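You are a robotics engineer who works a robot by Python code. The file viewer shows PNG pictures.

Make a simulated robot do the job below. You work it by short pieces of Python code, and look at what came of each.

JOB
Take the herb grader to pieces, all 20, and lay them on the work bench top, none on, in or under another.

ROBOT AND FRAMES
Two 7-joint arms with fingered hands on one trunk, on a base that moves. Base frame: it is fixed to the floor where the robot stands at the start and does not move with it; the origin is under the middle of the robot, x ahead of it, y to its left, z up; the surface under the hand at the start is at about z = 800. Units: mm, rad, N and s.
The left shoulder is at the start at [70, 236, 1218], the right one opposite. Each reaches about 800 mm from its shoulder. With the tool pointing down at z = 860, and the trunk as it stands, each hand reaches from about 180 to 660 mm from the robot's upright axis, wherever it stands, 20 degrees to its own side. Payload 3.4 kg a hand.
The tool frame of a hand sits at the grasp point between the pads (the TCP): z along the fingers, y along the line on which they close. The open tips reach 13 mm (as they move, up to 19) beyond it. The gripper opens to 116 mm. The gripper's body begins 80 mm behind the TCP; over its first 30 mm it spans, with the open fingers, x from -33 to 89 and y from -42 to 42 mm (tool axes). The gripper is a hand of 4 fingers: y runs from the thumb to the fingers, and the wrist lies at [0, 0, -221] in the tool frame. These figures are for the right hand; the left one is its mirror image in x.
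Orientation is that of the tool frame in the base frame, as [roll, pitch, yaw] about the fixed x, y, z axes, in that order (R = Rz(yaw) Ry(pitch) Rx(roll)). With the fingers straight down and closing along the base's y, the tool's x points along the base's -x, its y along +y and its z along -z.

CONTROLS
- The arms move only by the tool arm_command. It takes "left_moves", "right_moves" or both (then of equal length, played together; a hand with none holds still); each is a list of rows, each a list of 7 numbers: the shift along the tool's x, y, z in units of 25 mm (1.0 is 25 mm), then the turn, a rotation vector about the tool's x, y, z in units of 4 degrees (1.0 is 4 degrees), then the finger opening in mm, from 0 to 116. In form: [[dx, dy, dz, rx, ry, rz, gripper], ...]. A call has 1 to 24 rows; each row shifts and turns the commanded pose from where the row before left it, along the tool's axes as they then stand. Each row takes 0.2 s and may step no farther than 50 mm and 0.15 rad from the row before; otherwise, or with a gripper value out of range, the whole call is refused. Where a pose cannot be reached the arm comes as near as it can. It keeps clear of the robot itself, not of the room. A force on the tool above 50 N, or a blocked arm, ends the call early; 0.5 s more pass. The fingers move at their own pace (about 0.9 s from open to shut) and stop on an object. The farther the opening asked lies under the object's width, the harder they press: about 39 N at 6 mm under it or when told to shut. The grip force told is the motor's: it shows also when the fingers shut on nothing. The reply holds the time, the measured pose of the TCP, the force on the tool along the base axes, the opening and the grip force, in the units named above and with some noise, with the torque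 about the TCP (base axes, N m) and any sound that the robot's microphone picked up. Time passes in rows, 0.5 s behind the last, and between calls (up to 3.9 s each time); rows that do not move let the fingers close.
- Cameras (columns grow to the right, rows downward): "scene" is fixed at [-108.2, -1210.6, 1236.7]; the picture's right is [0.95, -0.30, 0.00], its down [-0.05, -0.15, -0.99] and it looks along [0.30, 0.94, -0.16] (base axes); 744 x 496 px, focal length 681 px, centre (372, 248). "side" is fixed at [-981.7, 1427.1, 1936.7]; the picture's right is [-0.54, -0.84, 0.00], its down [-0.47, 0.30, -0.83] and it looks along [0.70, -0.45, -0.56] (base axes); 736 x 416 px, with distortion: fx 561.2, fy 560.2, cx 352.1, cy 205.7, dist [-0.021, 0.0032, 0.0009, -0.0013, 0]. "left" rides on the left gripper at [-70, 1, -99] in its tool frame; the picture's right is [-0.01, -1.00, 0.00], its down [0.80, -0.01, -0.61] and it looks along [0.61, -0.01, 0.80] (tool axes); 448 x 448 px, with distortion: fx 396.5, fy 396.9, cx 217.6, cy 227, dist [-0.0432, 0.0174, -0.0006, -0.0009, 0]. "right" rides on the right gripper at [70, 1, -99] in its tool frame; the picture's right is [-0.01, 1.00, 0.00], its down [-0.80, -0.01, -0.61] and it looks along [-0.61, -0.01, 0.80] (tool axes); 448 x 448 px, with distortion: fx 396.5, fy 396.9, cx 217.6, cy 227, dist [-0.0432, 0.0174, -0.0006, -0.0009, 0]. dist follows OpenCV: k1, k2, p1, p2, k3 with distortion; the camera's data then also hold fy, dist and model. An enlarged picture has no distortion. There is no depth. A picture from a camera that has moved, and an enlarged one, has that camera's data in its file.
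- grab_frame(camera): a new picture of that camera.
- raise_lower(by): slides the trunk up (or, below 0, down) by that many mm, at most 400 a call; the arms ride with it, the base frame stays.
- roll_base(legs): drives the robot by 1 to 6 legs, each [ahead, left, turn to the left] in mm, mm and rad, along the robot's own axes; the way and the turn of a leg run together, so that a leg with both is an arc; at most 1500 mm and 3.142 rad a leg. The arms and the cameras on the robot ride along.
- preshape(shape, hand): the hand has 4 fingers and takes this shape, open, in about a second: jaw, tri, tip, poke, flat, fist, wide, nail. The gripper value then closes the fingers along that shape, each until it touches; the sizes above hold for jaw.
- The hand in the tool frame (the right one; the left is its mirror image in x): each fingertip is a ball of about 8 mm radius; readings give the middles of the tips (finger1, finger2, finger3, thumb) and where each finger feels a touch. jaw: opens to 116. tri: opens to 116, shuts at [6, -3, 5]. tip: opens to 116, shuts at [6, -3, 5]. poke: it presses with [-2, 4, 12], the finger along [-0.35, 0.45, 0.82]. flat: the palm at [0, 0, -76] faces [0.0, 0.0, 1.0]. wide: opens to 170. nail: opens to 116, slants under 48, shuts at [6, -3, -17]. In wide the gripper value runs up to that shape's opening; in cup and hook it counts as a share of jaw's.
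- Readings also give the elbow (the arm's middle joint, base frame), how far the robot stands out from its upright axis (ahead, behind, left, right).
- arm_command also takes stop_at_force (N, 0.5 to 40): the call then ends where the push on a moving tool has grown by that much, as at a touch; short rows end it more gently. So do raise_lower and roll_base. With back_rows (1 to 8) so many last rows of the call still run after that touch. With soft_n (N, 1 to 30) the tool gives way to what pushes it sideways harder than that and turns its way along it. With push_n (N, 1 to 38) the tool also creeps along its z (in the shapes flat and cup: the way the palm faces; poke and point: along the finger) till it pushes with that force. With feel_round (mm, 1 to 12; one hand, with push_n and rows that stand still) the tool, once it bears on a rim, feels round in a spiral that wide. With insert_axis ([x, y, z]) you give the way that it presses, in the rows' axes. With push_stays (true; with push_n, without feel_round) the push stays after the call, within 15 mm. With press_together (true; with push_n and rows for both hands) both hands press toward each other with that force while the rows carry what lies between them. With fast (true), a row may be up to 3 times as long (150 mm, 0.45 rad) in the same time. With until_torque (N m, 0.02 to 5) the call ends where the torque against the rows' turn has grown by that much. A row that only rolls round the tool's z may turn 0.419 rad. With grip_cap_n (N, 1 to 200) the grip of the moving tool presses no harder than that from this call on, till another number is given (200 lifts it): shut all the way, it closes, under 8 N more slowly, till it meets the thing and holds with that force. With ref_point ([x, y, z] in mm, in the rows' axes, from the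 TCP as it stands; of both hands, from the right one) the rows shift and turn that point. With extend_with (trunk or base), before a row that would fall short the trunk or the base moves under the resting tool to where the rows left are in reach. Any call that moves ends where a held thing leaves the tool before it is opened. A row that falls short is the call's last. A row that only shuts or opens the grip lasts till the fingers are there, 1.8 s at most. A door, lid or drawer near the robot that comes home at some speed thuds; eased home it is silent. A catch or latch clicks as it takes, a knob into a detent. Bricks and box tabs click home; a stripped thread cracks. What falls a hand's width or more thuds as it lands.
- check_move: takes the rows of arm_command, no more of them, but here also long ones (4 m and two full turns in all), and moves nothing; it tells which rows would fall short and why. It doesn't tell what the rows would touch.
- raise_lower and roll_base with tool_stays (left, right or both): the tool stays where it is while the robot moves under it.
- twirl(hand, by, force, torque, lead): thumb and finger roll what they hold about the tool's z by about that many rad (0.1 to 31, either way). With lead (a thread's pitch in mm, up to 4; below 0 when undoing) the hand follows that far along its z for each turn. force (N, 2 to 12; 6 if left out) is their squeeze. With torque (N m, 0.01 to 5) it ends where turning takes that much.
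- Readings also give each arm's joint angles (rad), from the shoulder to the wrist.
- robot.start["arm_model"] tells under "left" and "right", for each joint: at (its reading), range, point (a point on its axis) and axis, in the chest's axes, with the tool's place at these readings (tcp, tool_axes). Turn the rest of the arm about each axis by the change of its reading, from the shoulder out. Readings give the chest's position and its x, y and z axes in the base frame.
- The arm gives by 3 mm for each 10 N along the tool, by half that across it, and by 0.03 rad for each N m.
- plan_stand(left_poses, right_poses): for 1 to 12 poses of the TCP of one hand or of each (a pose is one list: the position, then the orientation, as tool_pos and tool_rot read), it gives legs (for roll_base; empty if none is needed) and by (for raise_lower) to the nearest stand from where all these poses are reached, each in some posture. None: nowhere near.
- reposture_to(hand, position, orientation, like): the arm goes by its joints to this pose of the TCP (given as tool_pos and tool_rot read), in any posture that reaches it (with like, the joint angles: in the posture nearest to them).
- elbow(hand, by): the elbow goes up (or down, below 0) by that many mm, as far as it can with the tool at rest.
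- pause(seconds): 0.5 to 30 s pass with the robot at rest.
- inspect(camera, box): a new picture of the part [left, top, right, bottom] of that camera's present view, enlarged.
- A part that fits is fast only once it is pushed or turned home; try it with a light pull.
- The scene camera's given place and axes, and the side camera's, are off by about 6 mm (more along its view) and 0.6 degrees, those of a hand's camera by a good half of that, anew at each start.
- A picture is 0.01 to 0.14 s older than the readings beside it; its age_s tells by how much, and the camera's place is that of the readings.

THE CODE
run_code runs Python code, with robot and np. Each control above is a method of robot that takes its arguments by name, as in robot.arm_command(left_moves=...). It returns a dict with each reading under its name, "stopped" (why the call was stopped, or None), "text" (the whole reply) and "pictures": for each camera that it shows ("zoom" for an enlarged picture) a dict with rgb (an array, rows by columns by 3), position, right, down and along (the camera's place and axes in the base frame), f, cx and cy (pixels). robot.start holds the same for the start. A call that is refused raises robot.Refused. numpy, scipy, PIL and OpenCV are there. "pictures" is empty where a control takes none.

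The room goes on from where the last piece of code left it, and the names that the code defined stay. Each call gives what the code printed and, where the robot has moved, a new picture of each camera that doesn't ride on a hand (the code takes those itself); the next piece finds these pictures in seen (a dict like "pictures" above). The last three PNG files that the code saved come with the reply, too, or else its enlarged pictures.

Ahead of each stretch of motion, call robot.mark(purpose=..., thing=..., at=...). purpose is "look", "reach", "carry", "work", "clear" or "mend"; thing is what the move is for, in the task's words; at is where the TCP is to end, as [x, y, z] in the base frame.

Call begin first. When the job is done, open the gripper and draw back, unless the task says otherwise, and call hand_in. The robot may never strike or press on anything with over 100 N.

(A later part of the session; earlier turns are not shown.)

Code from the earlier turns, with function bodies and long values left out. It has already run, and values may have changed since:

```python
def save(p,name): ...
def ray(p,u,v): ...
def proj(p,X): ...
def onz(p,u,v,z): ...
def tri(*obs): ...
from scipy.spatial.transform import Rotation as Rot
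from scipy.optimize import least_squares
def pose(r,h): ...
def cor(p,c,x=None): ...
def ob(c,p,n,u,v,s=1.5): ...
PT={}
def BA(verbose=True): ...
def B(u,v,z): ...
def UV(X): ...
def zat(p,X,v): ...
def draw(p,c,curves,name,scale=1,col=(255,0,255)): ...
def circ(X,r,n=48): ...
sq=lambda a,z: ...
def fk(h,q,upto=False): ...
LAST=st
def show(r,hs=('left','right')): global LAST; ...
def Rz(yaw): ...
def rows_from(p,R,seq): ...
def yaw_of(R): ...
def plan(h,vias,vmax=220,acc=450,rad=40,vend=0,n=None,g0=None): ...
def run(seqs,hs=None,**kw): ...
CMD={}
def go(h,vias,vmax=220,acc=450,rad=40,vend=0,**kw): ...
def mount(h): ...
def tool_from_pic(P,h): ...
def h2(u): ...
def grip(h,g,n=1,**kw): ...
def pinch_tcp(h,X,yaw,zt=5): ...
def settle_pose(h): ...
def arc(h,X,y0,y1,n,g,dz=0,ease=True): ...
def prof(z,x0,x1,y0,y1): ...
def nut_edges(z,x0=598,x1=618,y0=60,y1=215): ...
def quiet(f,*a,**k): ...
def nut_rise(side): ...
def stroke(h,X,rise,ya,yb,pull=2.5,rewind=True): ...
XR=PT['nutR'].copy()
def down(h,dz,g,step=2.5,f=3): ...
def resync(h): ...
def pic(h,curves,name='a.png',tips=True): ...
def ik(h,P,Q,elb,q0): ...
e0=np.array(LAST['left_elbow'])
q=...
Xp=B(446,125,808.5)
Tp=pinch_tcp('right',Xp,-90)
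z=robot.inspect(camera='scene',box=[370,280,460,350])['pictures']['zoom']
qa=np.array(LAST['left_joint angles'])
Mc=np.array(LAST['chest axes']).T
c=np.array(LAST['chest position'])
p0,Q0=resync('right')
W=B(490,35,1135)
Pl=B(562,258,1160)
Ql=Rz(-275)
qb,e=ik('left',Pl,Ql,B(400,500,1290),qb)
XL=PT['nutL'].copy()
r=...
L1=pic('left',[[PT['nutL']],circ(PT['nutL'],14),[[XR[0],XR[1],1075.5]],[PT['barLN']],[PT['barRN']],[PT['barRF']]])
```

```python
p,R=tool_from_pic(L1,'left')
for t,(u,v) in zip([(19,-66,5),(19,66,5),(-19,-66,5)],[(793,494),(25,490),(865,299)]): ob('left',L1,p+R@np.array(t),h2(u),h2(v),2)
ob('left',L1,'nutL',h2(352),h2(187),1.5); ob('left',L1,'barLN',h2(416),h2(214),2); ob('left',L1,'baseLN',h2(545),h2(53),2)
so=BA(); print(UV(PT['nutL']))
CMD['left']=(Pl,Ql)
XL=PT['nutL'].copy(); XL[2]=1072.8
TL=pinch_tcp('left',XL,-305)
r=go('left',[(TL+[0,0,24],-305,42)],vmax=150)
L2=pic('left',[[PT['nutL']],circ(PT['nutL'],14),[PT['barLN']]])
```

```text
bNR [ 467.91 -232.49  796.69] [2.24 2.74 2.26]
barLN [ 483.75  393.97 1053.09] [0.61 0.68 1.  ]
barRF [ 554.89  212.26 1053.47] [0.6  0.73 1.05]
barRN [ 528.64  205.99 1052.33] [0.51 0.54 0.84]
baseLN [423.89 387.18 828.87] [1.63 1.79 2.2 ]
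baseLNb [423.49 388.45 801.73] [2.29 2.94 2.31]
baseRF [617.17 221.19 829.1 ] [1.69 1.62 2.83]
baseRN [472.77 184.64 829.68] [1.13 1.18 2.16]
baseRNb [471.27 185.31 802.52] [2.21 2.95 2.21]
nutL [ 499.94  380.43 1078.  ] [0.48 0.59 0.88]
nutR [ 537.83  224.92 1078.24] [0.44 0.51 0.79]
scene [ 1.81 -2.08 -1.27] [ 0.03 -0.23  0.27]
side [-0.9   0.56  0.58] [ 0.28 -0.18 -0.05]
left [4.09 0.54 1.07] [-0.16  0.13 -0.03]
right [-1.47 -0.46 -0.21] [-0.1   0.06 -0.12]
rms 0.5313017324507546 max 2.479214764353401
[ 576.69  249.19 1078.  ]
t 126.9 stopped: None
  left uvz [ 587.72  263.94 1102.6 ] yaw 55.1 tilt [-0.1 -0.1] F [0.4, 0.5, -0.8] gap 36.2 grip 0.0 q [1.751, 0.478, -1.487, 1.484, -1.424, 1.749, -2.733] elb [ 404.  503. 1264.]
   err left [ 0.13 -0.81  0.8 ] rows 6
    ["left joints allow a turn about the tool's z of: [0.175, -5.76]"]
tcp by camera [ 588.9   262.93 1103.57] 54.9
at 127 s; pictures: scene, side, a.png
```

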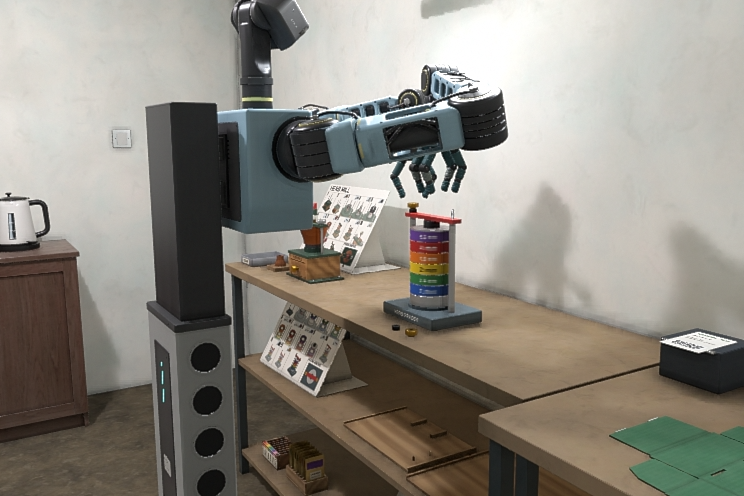

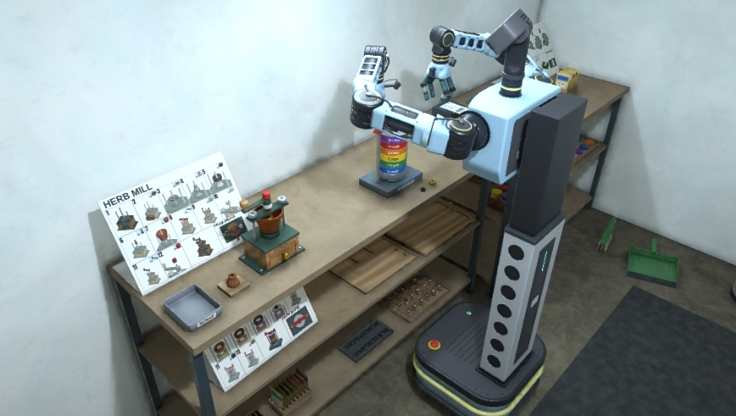

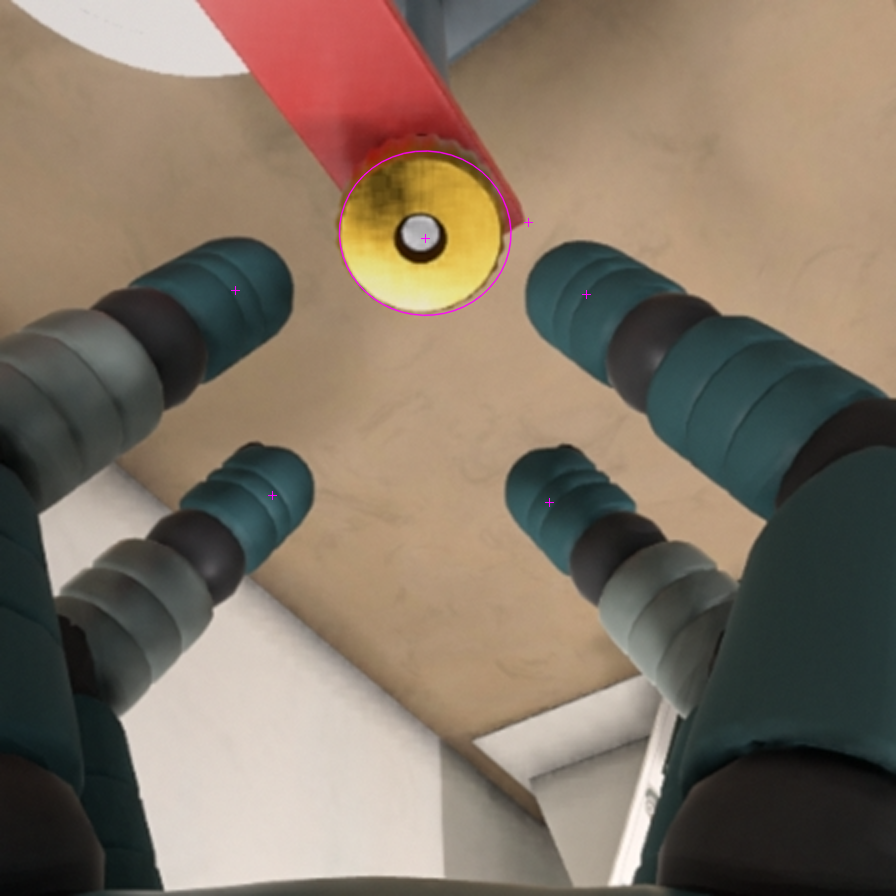

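```python
CMD['left']=(CMD['left'][0]+B(.5,-.8,1.0),CMD['left'][1])
print(nut_rise('left')[:2])
TL=pinch_tcp('left',XL+[0,0,-.5],-308); Q=Rz(-308)
r=run({'left':[(TL+[0,0,15],Rz(-307),42),(TL+[0,0,6],Q,42),(TL,Q,42),(TL,Q,42),(TL,Q,12),(TL,Q,12)]},grip_cap_n=13)
print(r['left_touch'],r['left_fingertips'])
robot.mark(purpose='work',thing='left nut',at=list(pinch_tcp('left',XL+[0,0,6],12)))
if r['left_touch'][0] and r['left_touch'][3]:
    rise=stroke('left',XL,0.2,-308,12,pull=1.5,rewind=False)
P=pic('left',[[PT['nutL']]])
```

```text
(np.float64(0.30240000000001144), np.float64(11.592))
t 129.1 stopped: None
  left uvz [ 588.05  264.89 1077.3 ] yaw 52.2 tilt [-0.1  0. ] F [1.5, 0.7, 0.3] gap 21.2 grip 13.2 q [1.709, 0.496, -1.506, 1.515, -1.457, 1.709, -2.775] elb [ 407.  508. 1252.]
   err left [-0.34  0.73  0.  ] rows 6
    ["left joints allow a turn about the tool's z of: [0.175, -5.76]"]
[[-17.8, 13.9, 4.8], None, None, [-19.7, -12.6, 3.7]] [[-18.1, 18.5, 3.2], [19.5, 6.0, 0.1], [19.2, -5.9, 0.0], [-18.3, -18.1, 4.2]]
t 134.1 None rise 1.06 h 11.6 F [7.8, 4.8, 0.3] grip 13.1 touch [[-20.1, 13.3, 4.6], None, None, [-19.9, -13.9, 3.8]] q7 2.765 elb z 1303.1
tcp by camera [ 598.72  253.53 1078.08] 12.2
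at 134 s; pictures: scene, side, b.png, a.png
```

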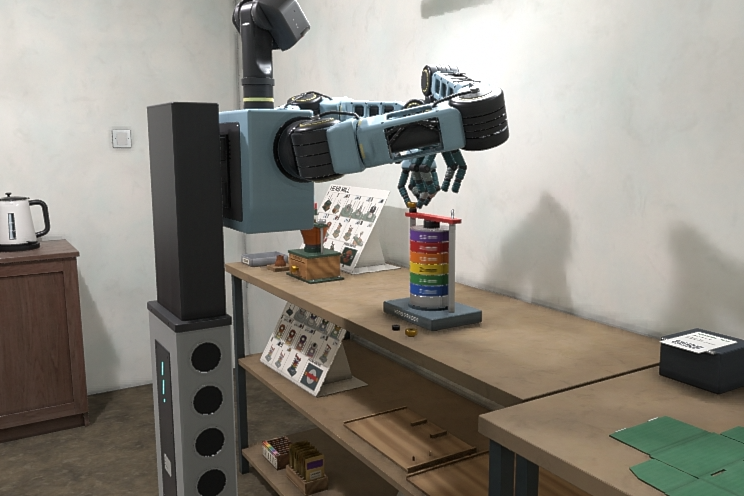

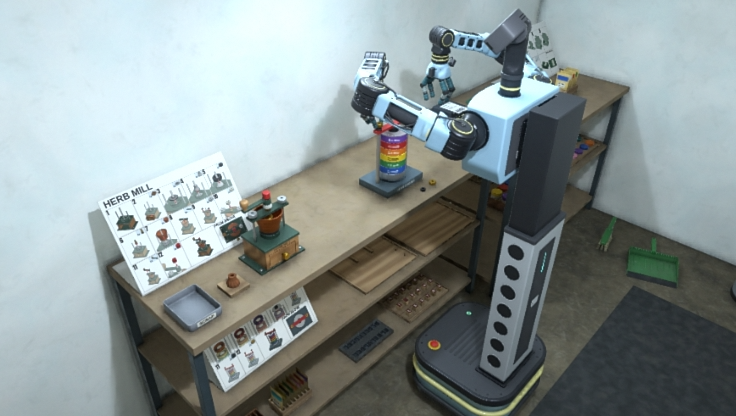

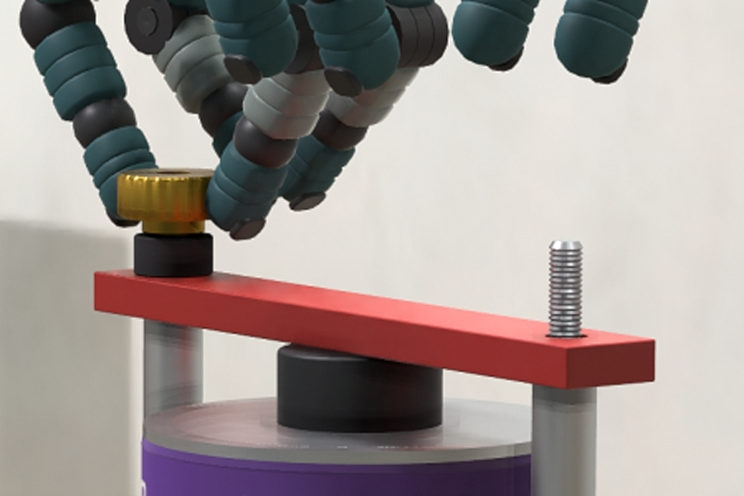

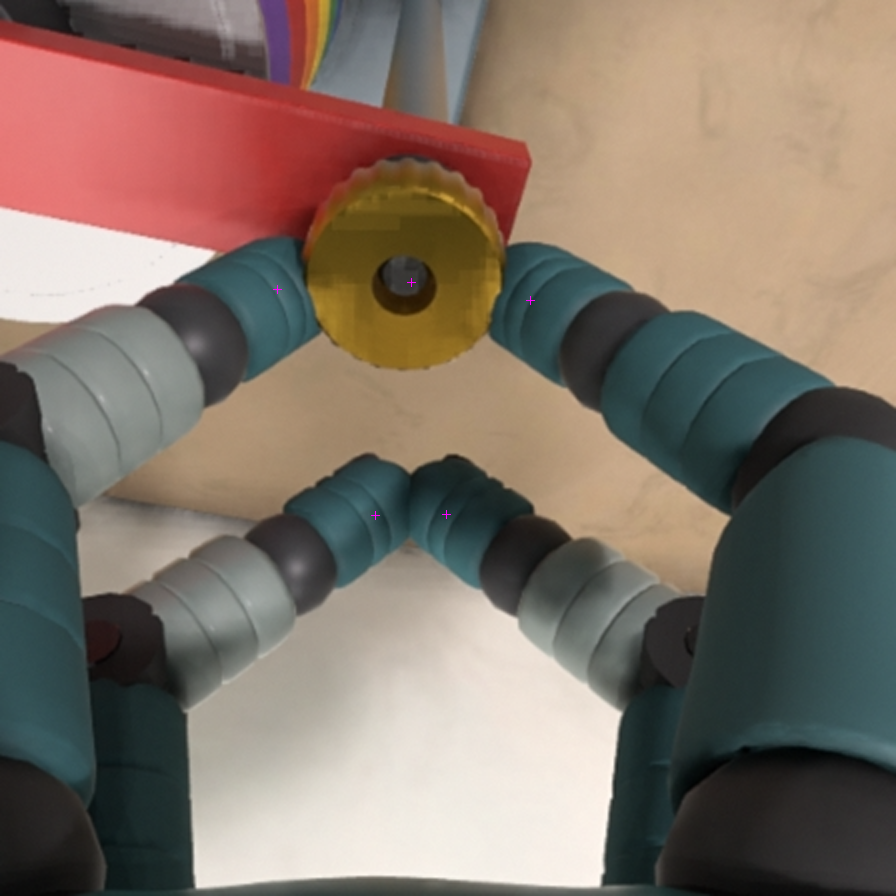

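```python
def stroke(h,X,rise,ya,yb,pull=2.5,yfrom=None):
    X1=X+[0,0,rise-0.7]
    p0,Q0=CMD[h]; Xc=p0+Q0@np.array([19*(1 if h=='right' else -1),0,5])
    s=[(p0,Q0,40)]+arc(h,np.array([X1[0],X1[1],Xc[2]]),yb if yfrom is None else yfrom,ya,16,40,dz=X1[2]-Xc[2]); s+=[s[-1],(s[-1][0],s[-1][1],12)]
    r=quiet(run,{h:s},fast=True,grip_cap_n=13)
    print('closed: F',r[h+'_wrist_force'],'err',UV(settle_pose(h)[0]-s[-1][0]),UV(pose(r,h)[0]-s[-1][0]),r.get(h+'_touch'))
    if r['stopped']: print('stopped',r['stopped']); return None
    s=arc(h,X1,ya,yb,22,12,dz=pull)
    r=quiet(run,{h:s},fast=True)
    ri,hh,z=nut_rise(h)
    print('t',r['clock'],r['stopped'],'rise',round(ri,2),'h',round(hh,1),'F',r[h+'_wrist_force'],'err',UV(settle_pose(h)[0]-s[-1][0]),UV(pose(r,h)[0]-s[-1][0]),'touch',r.get(h+'_touch'),'q7',r[h+'_joint angles'][6],'elb z',r[h+'_elbow'][2])
    save(z,'b.png')
    return None if r['stopped'] else ri
rise=stroke('left',XL,rise,-305,3,pull=2,yfrom=12)
P=pic('left',[[PT['nutL']]])
```

```text
closed: F [0.5, -0.8, 0.1] err [-0.39  0.63 -1.01] [-1.28  0.98 -0.56] [[-19.2, 12.9, 4.3], None, None, [-19.1, -13.0, 3.7]]
t 145.9 None rise 2.07 h 11.6 F [-1.2, -1.3, -3.6] err [0.61 0.39 0.04] [ 0.31 -0.34 -0.96] touch [[-18.6, 12.4, 4.9], None, None, [-18.6, -13.5, 4.0]] q7 2.613 elb z 1301.2
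tcp by camera [ 596.27  250.57 1080.2 ] 3.0
at 146 s; pictures: scene, side, b.png, a.png
```

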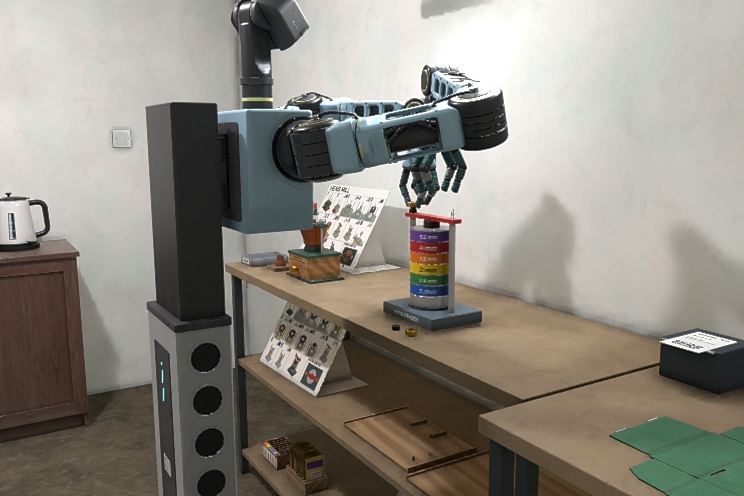

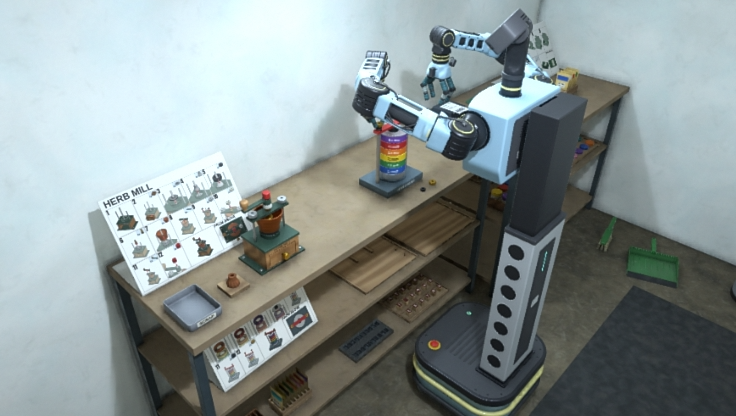

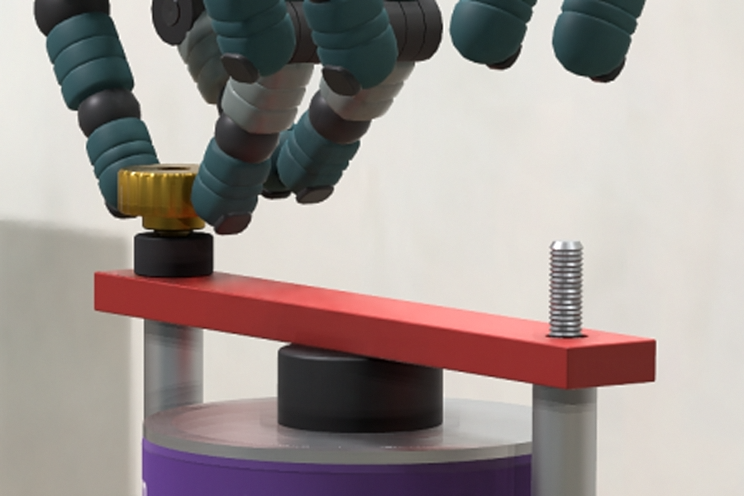

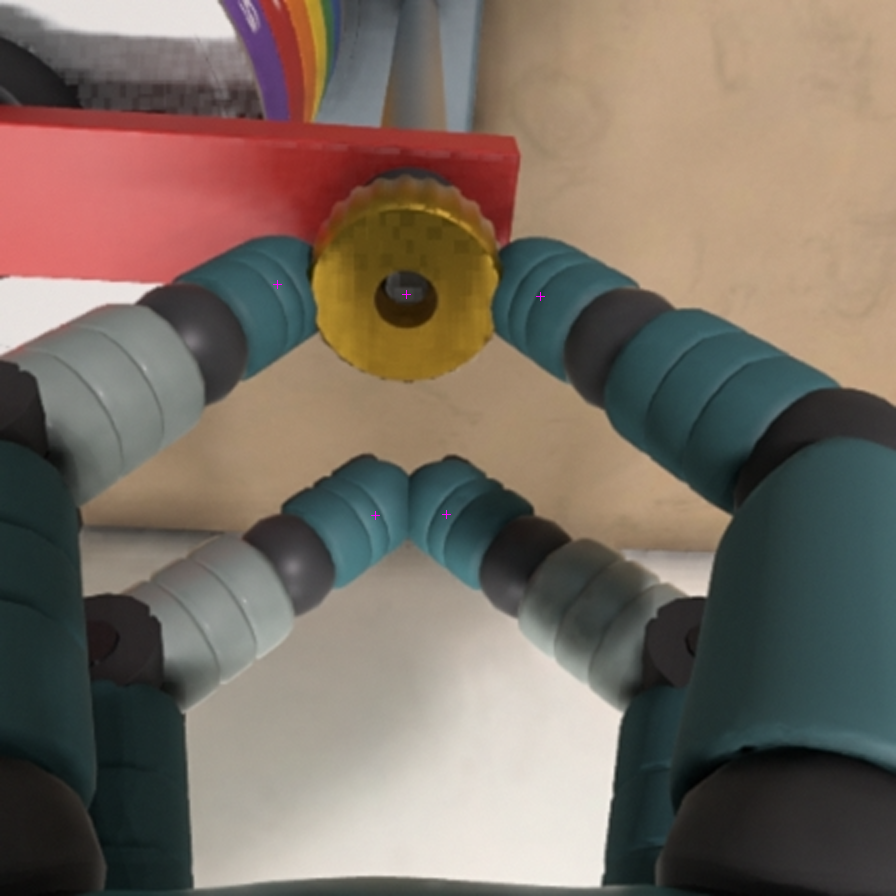

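```python
for k in range(4):
    r2=stroke('left',XL,rise,-305,3,pull=2 if rise<3.5 else 3)
    if r2 is None or r2-rise>1.65 or r2>5.8: break
    rise=r2
P=pic('left',[[PT['nutL']]])
```

```text
closed: F [-0.8, 0.3, 0.4] err [ 0.34  0.3  -0.69] [-1.33  1.61  1.33] [[-18.6, 13.5, 3.6], None, None, [-17.5, -12.5, 3.7]]
t 156.2 None rise 3.07 h 11.6 F [1.8, 0.3, -1.7] err [ 0.59 -0.15  0.08] [-0.5   0.58 -1.17] touch [[-19.6, 14.2, 5.1], None, None, [-18.9, -13.2, 3.2]] q7 2.609 elb z 1300.7
closed: F [-0.7, 0.3, 0.4] err [ 0.35  0.7  -0.84] [-0.17  1.32 -0.57] [[-19.4, 12.5, 3.7], None, None, [-18.8, -12.9, 3.9]]
t 166.6 None rise 4.33 h 11.3 F [0.6, -0.1, 0.5] err [ 1.09 -0.24 -1.6 ] [-0.79  0.66 -0.77] touch [[-19.1, 13.1, 4.3], None, None, [-17.7, -13.3, 4.0]] q7 2.606 elb z 1300.2
closed: F [-0.8, -0.5, 0.7] err [1.19 0.71 0.33] [1.31 1.06 1.27] [[-19.7, 12.1, 4.1], None, None, [-19.3, -14.0, 3.4]]
t 177.2 None rise 6.35 h 11.3 F [0.3, 0.7, -1.0] err [ 0.11  0.15 -1.27] [-0.25  0.73  0.67] touch [[-19.4, 12.6, 3.6], None, None, [-18.2, -13.4, 4.0]] q7 2.608 elb z 1298.6
tcp by camera [ 595.78  250.34 1083.16] 3.1
at 177 s; pictures: scene, side, b.png, a.png
```

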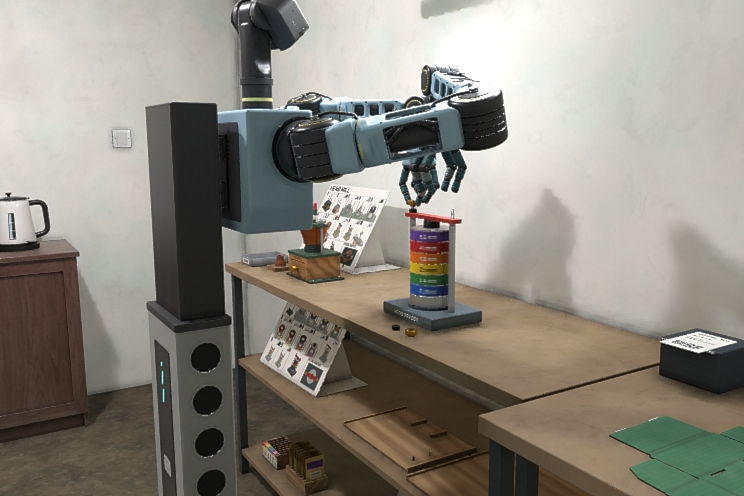

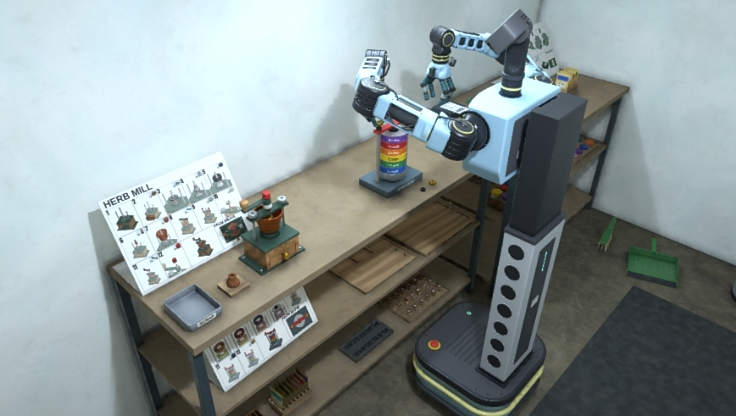

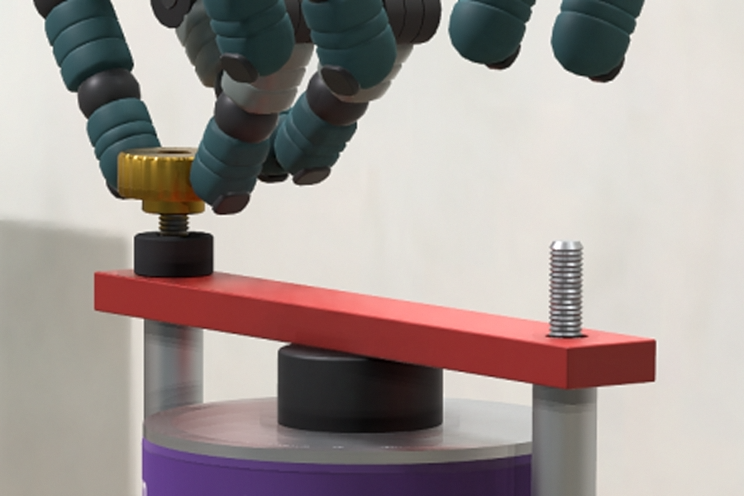

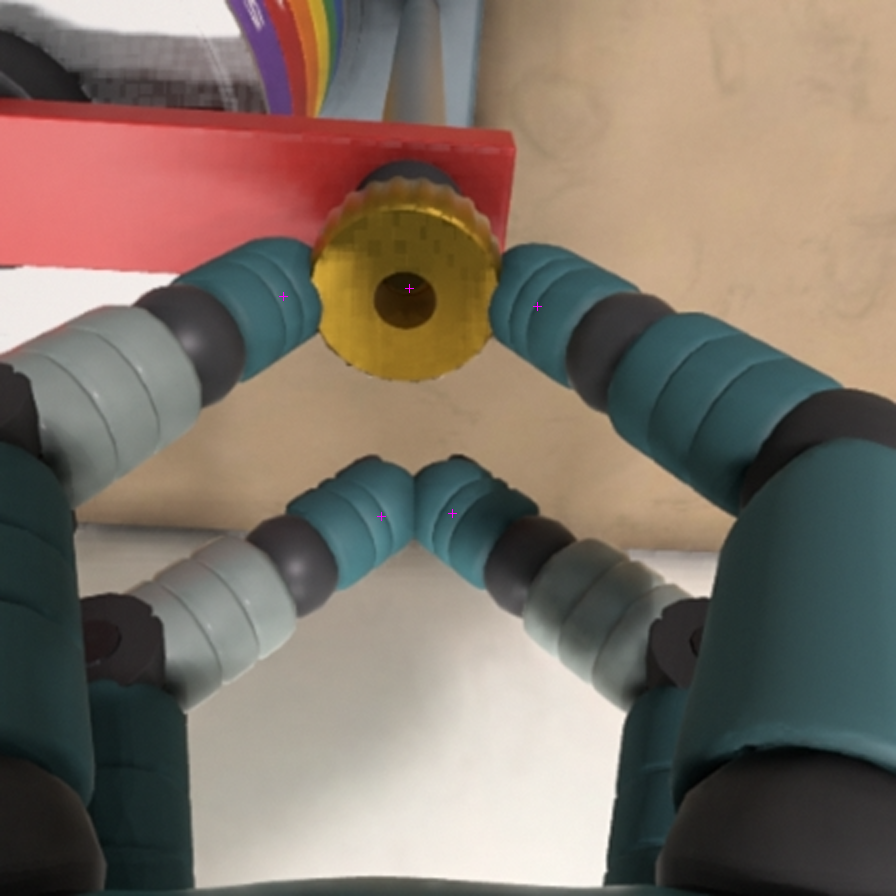

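```python
p0,Q0=CMD['left']
Xp=B(448,268,809.5); Tp=pinch_tcp('left',Xp,-90)
robot.mark(purpose='carry',thing='left nut',at=list(Tp))
r=run({'left':[(p0+[0,0,d],Q0,12) for d in (4,9,14,19)]},stop_at_force=6)
ri,hh,z=nut_rise('left'); print(ri,r['left_touch'])
if ri>20 and not r['stopped']:
    r=go('left',[(B(452,252,1104),-40,12,75),(Tp+[0,0,7],-90,12)],vmax=230)
    r=down('left',10,12,f=2.5); print(r['left_touch'])
z=robot.inspect(camera='side',box=[370,140,460,210])['pictures']['zoom']; save(z,'b.png')
P=pic('left',[])
```

```text
t 178.5 stopped: None
  left uvz [ 595.61  250.45 1102.8 ] yaw 3.0 tilt [-0.2 -0.2] F [0.0, -0.3, -0.2] gap 21.4 grip 12.6 q [1.934, 0.415, -1.744, 1.419, -1.239, 1.599, 2.599] elb [ 398.  486. 1308.]
   err left [-0.06  0.27 -0.63] rows 4
    ["left joints allow a turn about the tool's z of: [5.585, -0.698]"]
23.99040000000001 [[-18.6, 13.1, 4.3], None, None, [-17.6, -13.1, 3.8]]
t 182.2 stopped: None
  left uvz [446.88 251.   822.1 ] yaw -90.0 tilt [-0.4  0.3] F [0.3, -0.2, 0.2] gap 21.4 grip 12.5 q [1.515, 0.518, -2.068, 1.96, -1.836, 1.115, 1.513] elb [ 401.  515. 1186.]
   err left [-1.12  2.    0.6 ] rows 16
    ["left joints allow a turn about the tool's z of: [4.538, -1.571]"]
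t 183.7 stopped: stopped in row 4 (left hand): the force on the tool changed by as much as was asked; the commanded pose now lies on the row's line, as far along as the tool got
  left uvz [448.44 249.38 813.9 ] yaw -89.9 tilt [-0.3  0.3] F [0.6, 0.2, 1.3] gap 21.0 grip 13.1 q [1.499, 0.51, -2.073, 1.948, -1.852, 1.107, 1.517] elb [ 403.  511. 1183.]
   err left [0.44 0.38 2.4 ] rows 4
    ["left joints allow a turn about the tool's z of: [4.538, -1.571]", "stopped in row 4 (left hand): the force on the tool changed by as much as was asked; the commanded pose now lies on the row's line, as far along as the tool got"]
[[-19.2, 11.4, 4.8], None, None, [-17.7, -13.1, 4.2]]
tcp by camera [447.14 248.65 815.12] -90.0
at 184 s; pictures: scene, side, b.png, a.png
```

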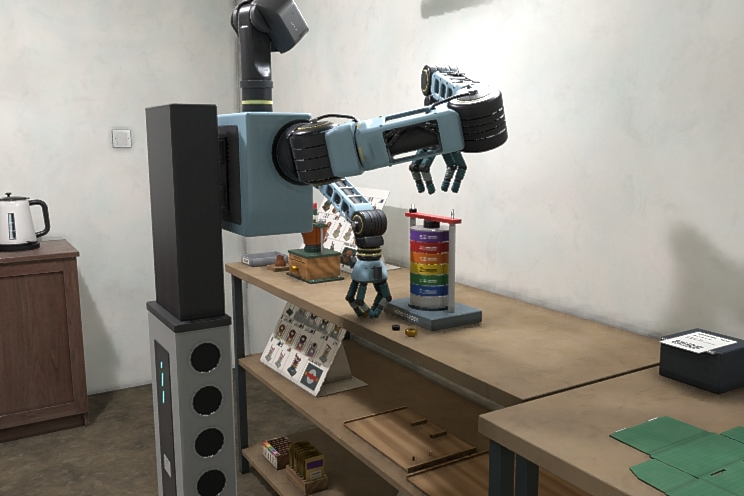

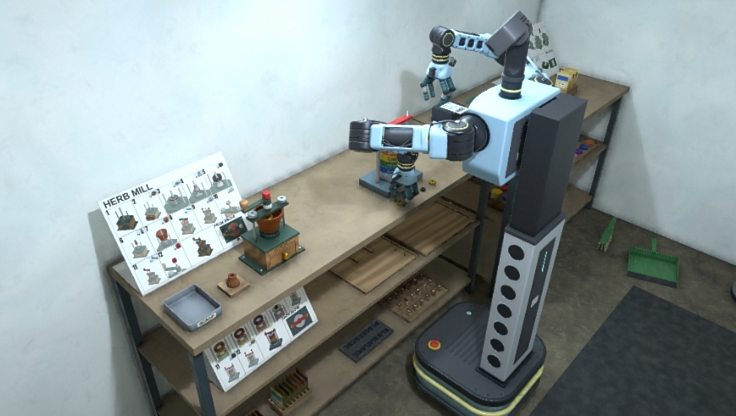

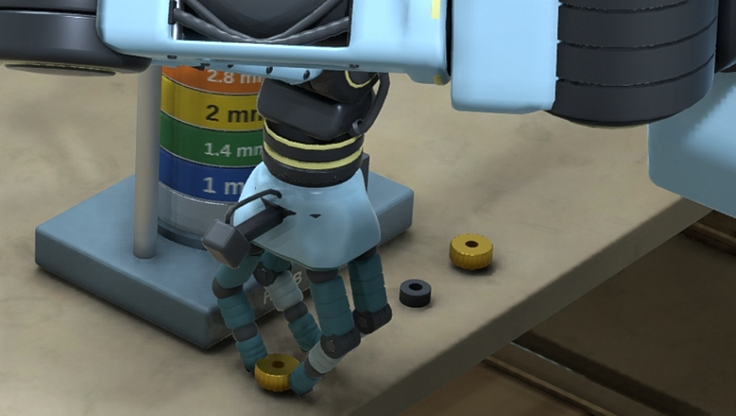

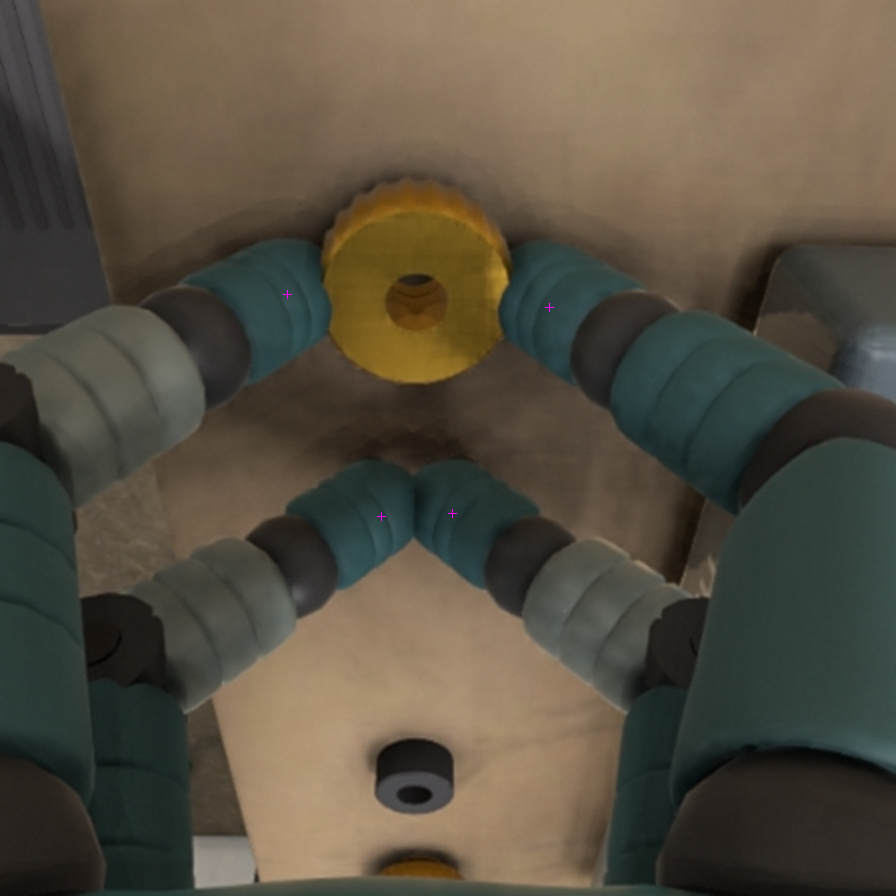

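```python
p0,Q0=resync('left')
XS=PT['nutL'].copy(); XS[2]=1061.6; TS=pinch_tcp('left',XS,-90)
robot.mark(purpose='clear',thing='left nut',at=list(p0+[0,0,30]))
r=run({'left':[(p0,Q0,36),(p0+[0,0,2],Q0,36)]})
robot.mark(purpose='reach',thing='left spacer',at=list(TS))
r=go('left',[(B(452,243,1112),-90,36,70),(TS+[0,0,46],-90,36,25),(TS+[0,0,20],-90,36)],vmax=230)
P=pic('left',[circ([XS[0],XS[1],1063.5],10),[[XS[0],XS[1],1075.5]],[[XR[0],XR[1],1075.5]]])
```

```text
t 185.1 stopped: None
  left uvz [446.94 248.72 816.2 ] yaw -89.9 tilt [-0.3  0.3] F [-0.3, 0.5, -0.1] gap 35.8 grip 0.0 q [1.501, 0.511, -2.072, 1.951, -1.85, 1.108, 1.518] elb [ 403.  515. 1184.]
   err left [-0.63 -0.17 -0.51] rows 2
    ["left joints allow a turn about the tool's z of: [4.538, -1.571]"]
t 188.1 stopped: None
  left uvz [ 576.27  234.74 1086.9 ] yaw -89.8 tilt [-0.  -0.4] F [-0.4, -0.1, 0.0] gap 35.9 grip 0.2 q [1.885, 0.421, -1.688, 1.504, -1.285, 1.597, 1.068] elb [ 405.  487. 1292.]
   err left [-0.43  4.55  0.3 ] rows 13
    ["left joints allow a turn about the tool's z of: [4.014, -2.269]"]
tcp by camera [ 577.86  233.01 1086.23] -90.0
at 188 s; pictures: scene, side, a.png
```

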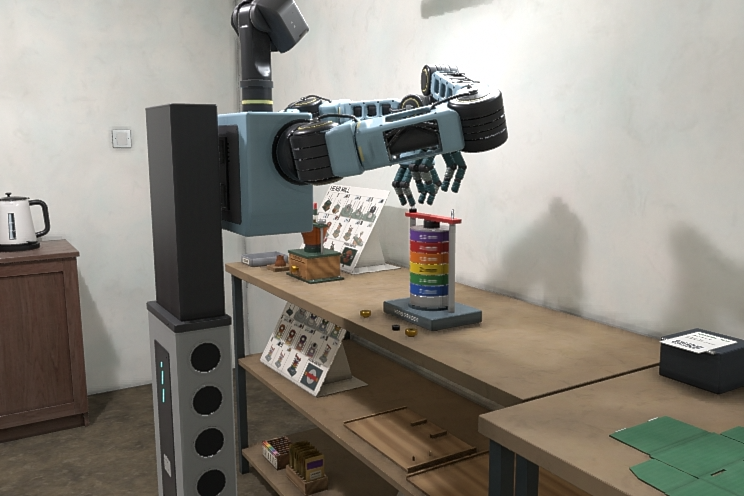

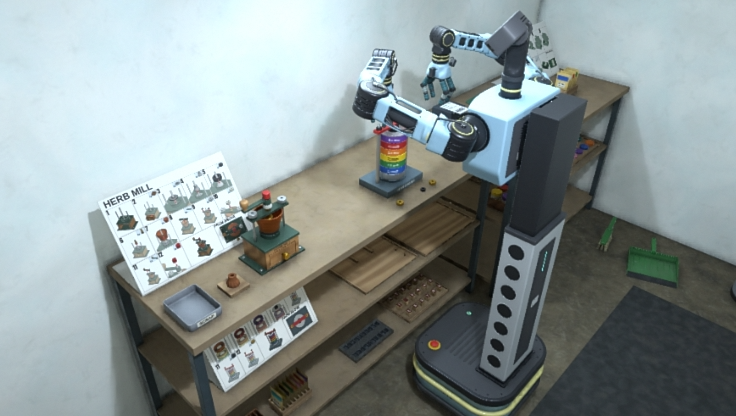

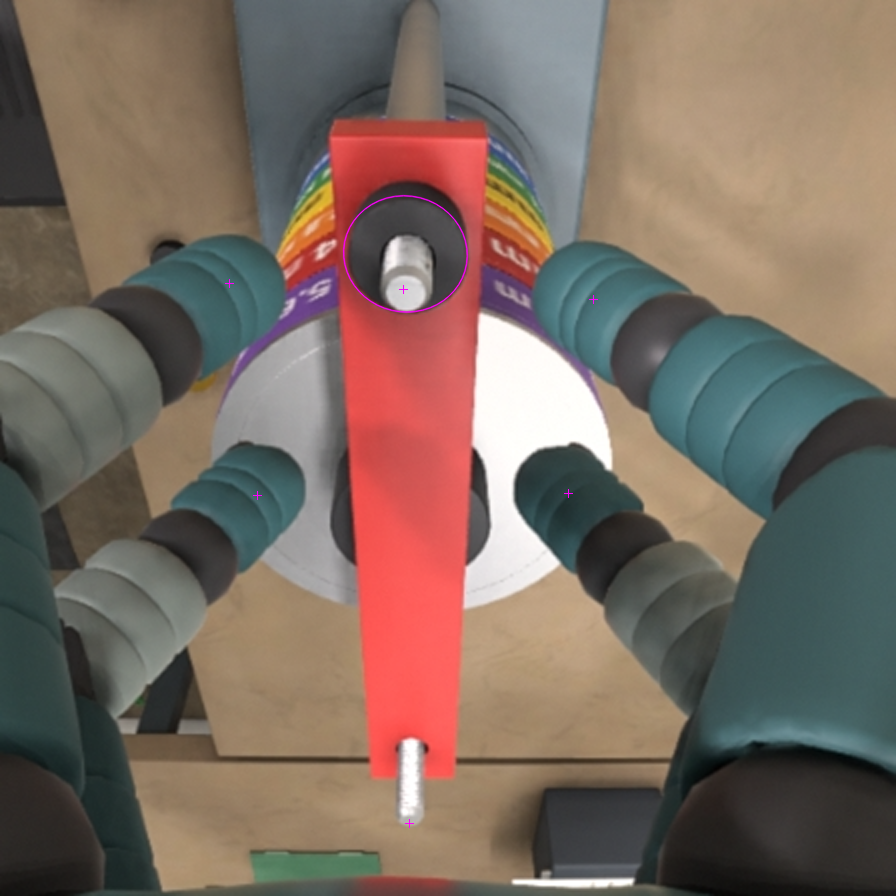

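```python
Q=Rz(-90)
def trim(h,k=1.0):
    p,R=settle_pose(h); p2,_=pose(LAST,h); m=(2*p+p2)/3
    CMD[h]=(CMD[h][0]+k*(m-CMD[h][0]),CMD[h][1]); return m
r=run({'left':[(TS+[0,0,12],Q,32),(TS+[0,0,5],Q,32),(TS+[0,0,2],Q,32),(TS+[0,0,2],Q,32)]})
m=trim('left'); print(UV(m-TS))
r=run({'left':[(TS,Q,32),(TS,Q,4),(TS,Q,4)]},grip_cap_n=8)
print(r['left_touch'],r['left_fingertips'])
Xp=B(446,212,808.5); Tp=pinch_tcp('left',Xp,-90)
if r['left_touch'][0] and r['left_touch'][3]:
    robot.mark(purpose='carry',thing='left spacer',at=list(Tp))
    r=run({'left':[(TS+[0,0,d],Q,4) for d in (4,10,17,24,31)]},stop_at_force=6)
    print(r['left_touch'],r['left_fingertips'])
P=pic('left',[])
```

```text
t 189.1 stopped: None
  left uvz [ 575.13  233.47 1068.1 ] yaw -89.8 tilt [ 0.1 -0.3] F [-0.9, -0.1, 0.1] gap 30.3 grip 0.1 q [1.857, 0.426, -1.703, 1.527, -1.309, 1.564, 1.08] elb [ 406.  489. 1282.]
   err left [-1.56  3.29 -0.5 ] rows 4
    ["left joints allow a turn about the tool's z of: [4.014, -1.92]"]
[0.93 2.17 1.47]
t 190.7 stopped: None
  left uvz [ 575.69  231.58 1066.9 ] yaw -89.8 tilt [ 0.1 -0.3] F [0.2, -0.3, 0.5] gap 13.0 grip 7.9 q [1.855, 0.421, -1.705, 1.527, -1.311, 1.56, 1.086] elb [ 403.  488. 1282.]
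   err left [-1.   1.4  0.3] rows 3
    ["left joints allow a turn about the tool's z of: [4.014, -1.92]"]
[[-18.9, 10.2, 4.7], None, None, [-17.4, -10.0, 3.1]] [[-19.2, 15.7, 5.1], [19.6, 6.3, 1.3], [19.5, -7.5, 2.0], [-18.3, -14.2, 3.8]]
t 192.5 stopped: None
  left uvz [ 575.16  229.04 1097.4 ] yaw -89.8 tilt [ 0.1 -0.3] F [0.0, 0.4, -0.8] gap 13.1 grip 7.4 q [1.899, 0.407, -1.67, 1.489, -1.272, 1.62, 1.073] elb [ 407.  484. 1293.]
   err left [-1.53 -1.15 -0.2 ] rows 5
    ["left joints allow a turn about the tool's z of: [4.014, -2.269]"]
[[-19.5, 9.5, 5.8], None, None, [-16.4, -9.0, 3.9]] [[-19.2, 15.7, 5.1], [19.6, 6.3, 1.3], [19.2, -6.4, 1.8], [-18.3, -14.2, 3.8]]
tcp by camera [ 578.03  230.1  1098.45] -90.0
at 192 s; pictures: scene, side, a.png
```

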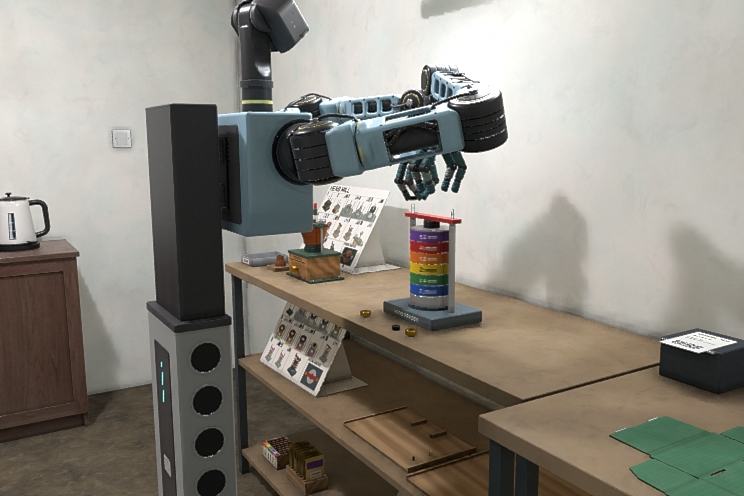

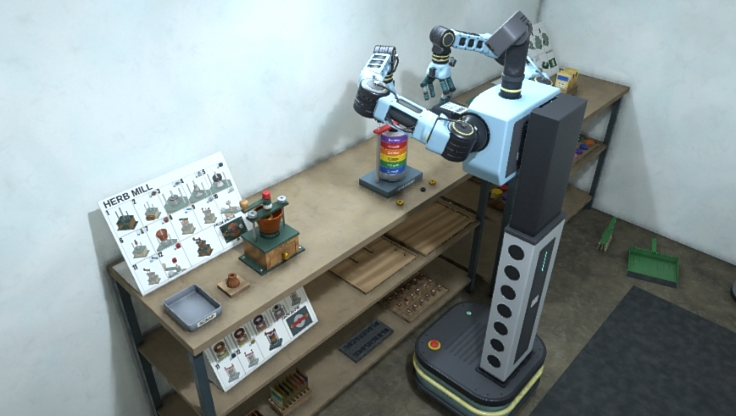

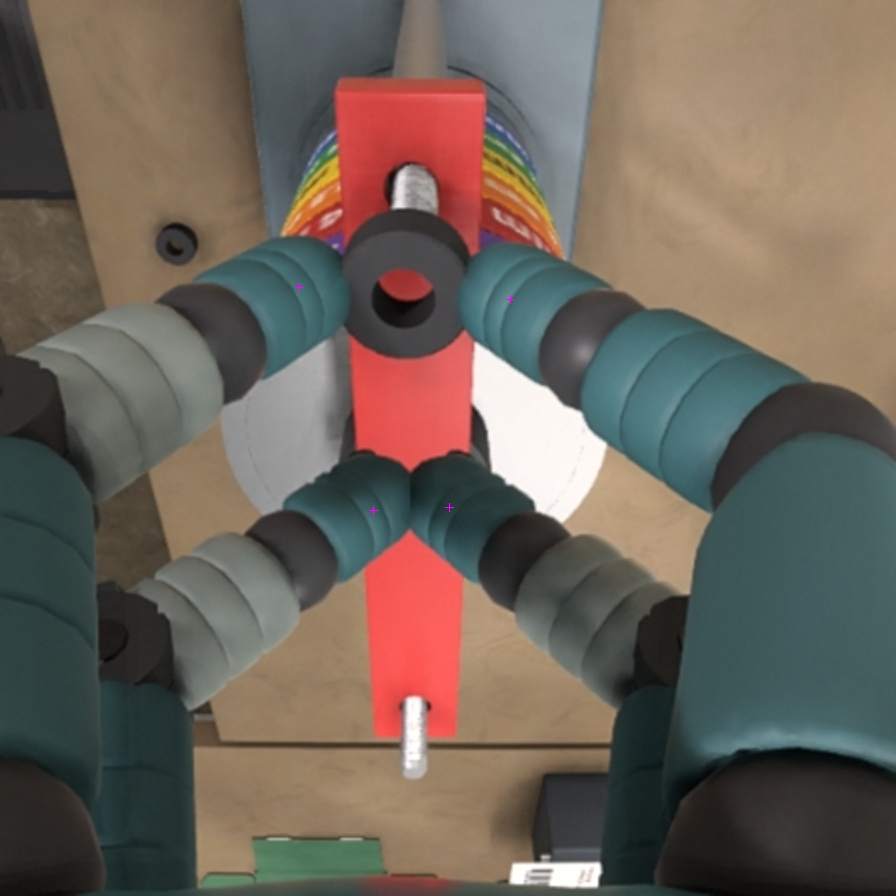

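```python
r=go('left',[(B(448,198,1100),-90,4,75),(Tp+[0,0,7],-90,4)],vmax=210,acc=400)
r=down('left',9,4,f=2.5); print(r['left_touch'])
p0,Q0=CMD['left']=(LAST and resync('left'))
WL=B(500,330,1085)
robot.mark(purpose='clear',thing='left spacer',at=list(WL))
r=run({'left':[(p0,Q0,32)]})
r=go('left',[(p0+[0,0,90],-90,34,50),(B(462,270,1000),-75,70,80),(WL,-55,116)],vmax=230)
C=(PT['nutL']+PT['nutR'])/2; C[2]=0
TB=C+[0,0,1054.5]
robot.mark(purpose='reach',thing='red bar',at=list(TB))
trim('right')
r=go('right',[(TB+[0,0,60],-90,48,50),(TB+[0,0,22],-90,48)],vmax=200)
P=pic('right',[[PT['barLN']],[PT['barRN']],[PT['barRF']],circ(C+[0,0,1043],20)])
```

```text
t 195.6 stopped: None
  left uvz [445.09 190.87 820.9 ] yaw -89.8 tilt [ 0.1 -0.3] F [-0.2, 0.1, -0.2] gap 13.0 grip 7.7 q [1.503, 0.309, -2.054, 1.838, -1.787, 1.1, 1.593] elb [ 420.  463. 1185.]
   err left [-0.91 -2.13  0.4 ] rows 13
    ["left joints allow a turn about the tool's z of: [4.538, -1.396]"]
t 197.2 stopped: stopped in row 4 (left hand): the force on the tool changed by as much as was asked; the commanded pose now lies on the row's line, as far along as the tool got
  left uvz [444.86 192.47 813.8 ] yaw -89.9 tilt [ 0.1 -0.3] F [0.1, 0.3, 1.4] gap 12.1 grip 7.8 q [1.491, 0.307, -2.063, 1.827, -1.801, 1.091, 1.592] elb [ 418.  461. 1179.]
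   err left [-1.14 -0.53  2.3 ] rows 4
    ["left joints allow a turn about the tool's z of: [4.538, -2.094]", "stopped in row 4 (left hand): the force on the tool changed by as much as was asked; the commanded pose now lies on the row's line, as far along as the tool got"]
[[-18.9, 10.6, 5.7], None, None, [-17.0, -10.7, 6.2]]
t 198.8 stopped: None
  left uvz [444.91 192.66 813.3 ] yaw -89.9 tilt [ 0.2 -0.4] F [-0.7, -0.6, -0.4] gap 28.3 grip 0.1 q [1.489, 0.309, -2.063, 1.827, -1.801, 1.089, 1.592] elb [ 420.  463. 1182.]
   err left [-1.07  1.57 -0.23] rows 1
    ["left joints allow a turn about the tool's z of: [4.538, -2.094]"]
t 201.5 stopped: None
  left uvz [ 498.69  331.71 1085.5 ] yaw -54.9 tilt [-0.3 -0.2] F [-0.3, 0.1, -0.1] gap 115.3 grip 0.1 q [1.991, 0.864, -1.751, 1.998, -1.264, 1.588, 1.721] elb [ 337.  592. 1291.]
   err left [-1.31  1.71  0.5 ] rows 11
    ["left joints allow a turn about the tool's z of: [4.712, -1.571]"]
t 203.6 stopped: None
  right uvz [ 576.47  168.14 1076.5 ] yaw -90.2 tilt [-0.3  0.2] F [-0.2, 0.0, 0.0] gap 48.1 grip 0.1 q [1.702, 0.204, -1.485, 1.346, 1.674, -1.702, -1.979] elb [ 428.  -97. 1257.]
   err right [ 0.07 -1.02  0.  ] rows 8
    ["right joints allow a turn about the tool's z of: [5.061, -0.873]"]
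tcp by camera [ 577.42  169.57 1076.13] -90.2
at 204 s; pictures: scene, side, a.png
```

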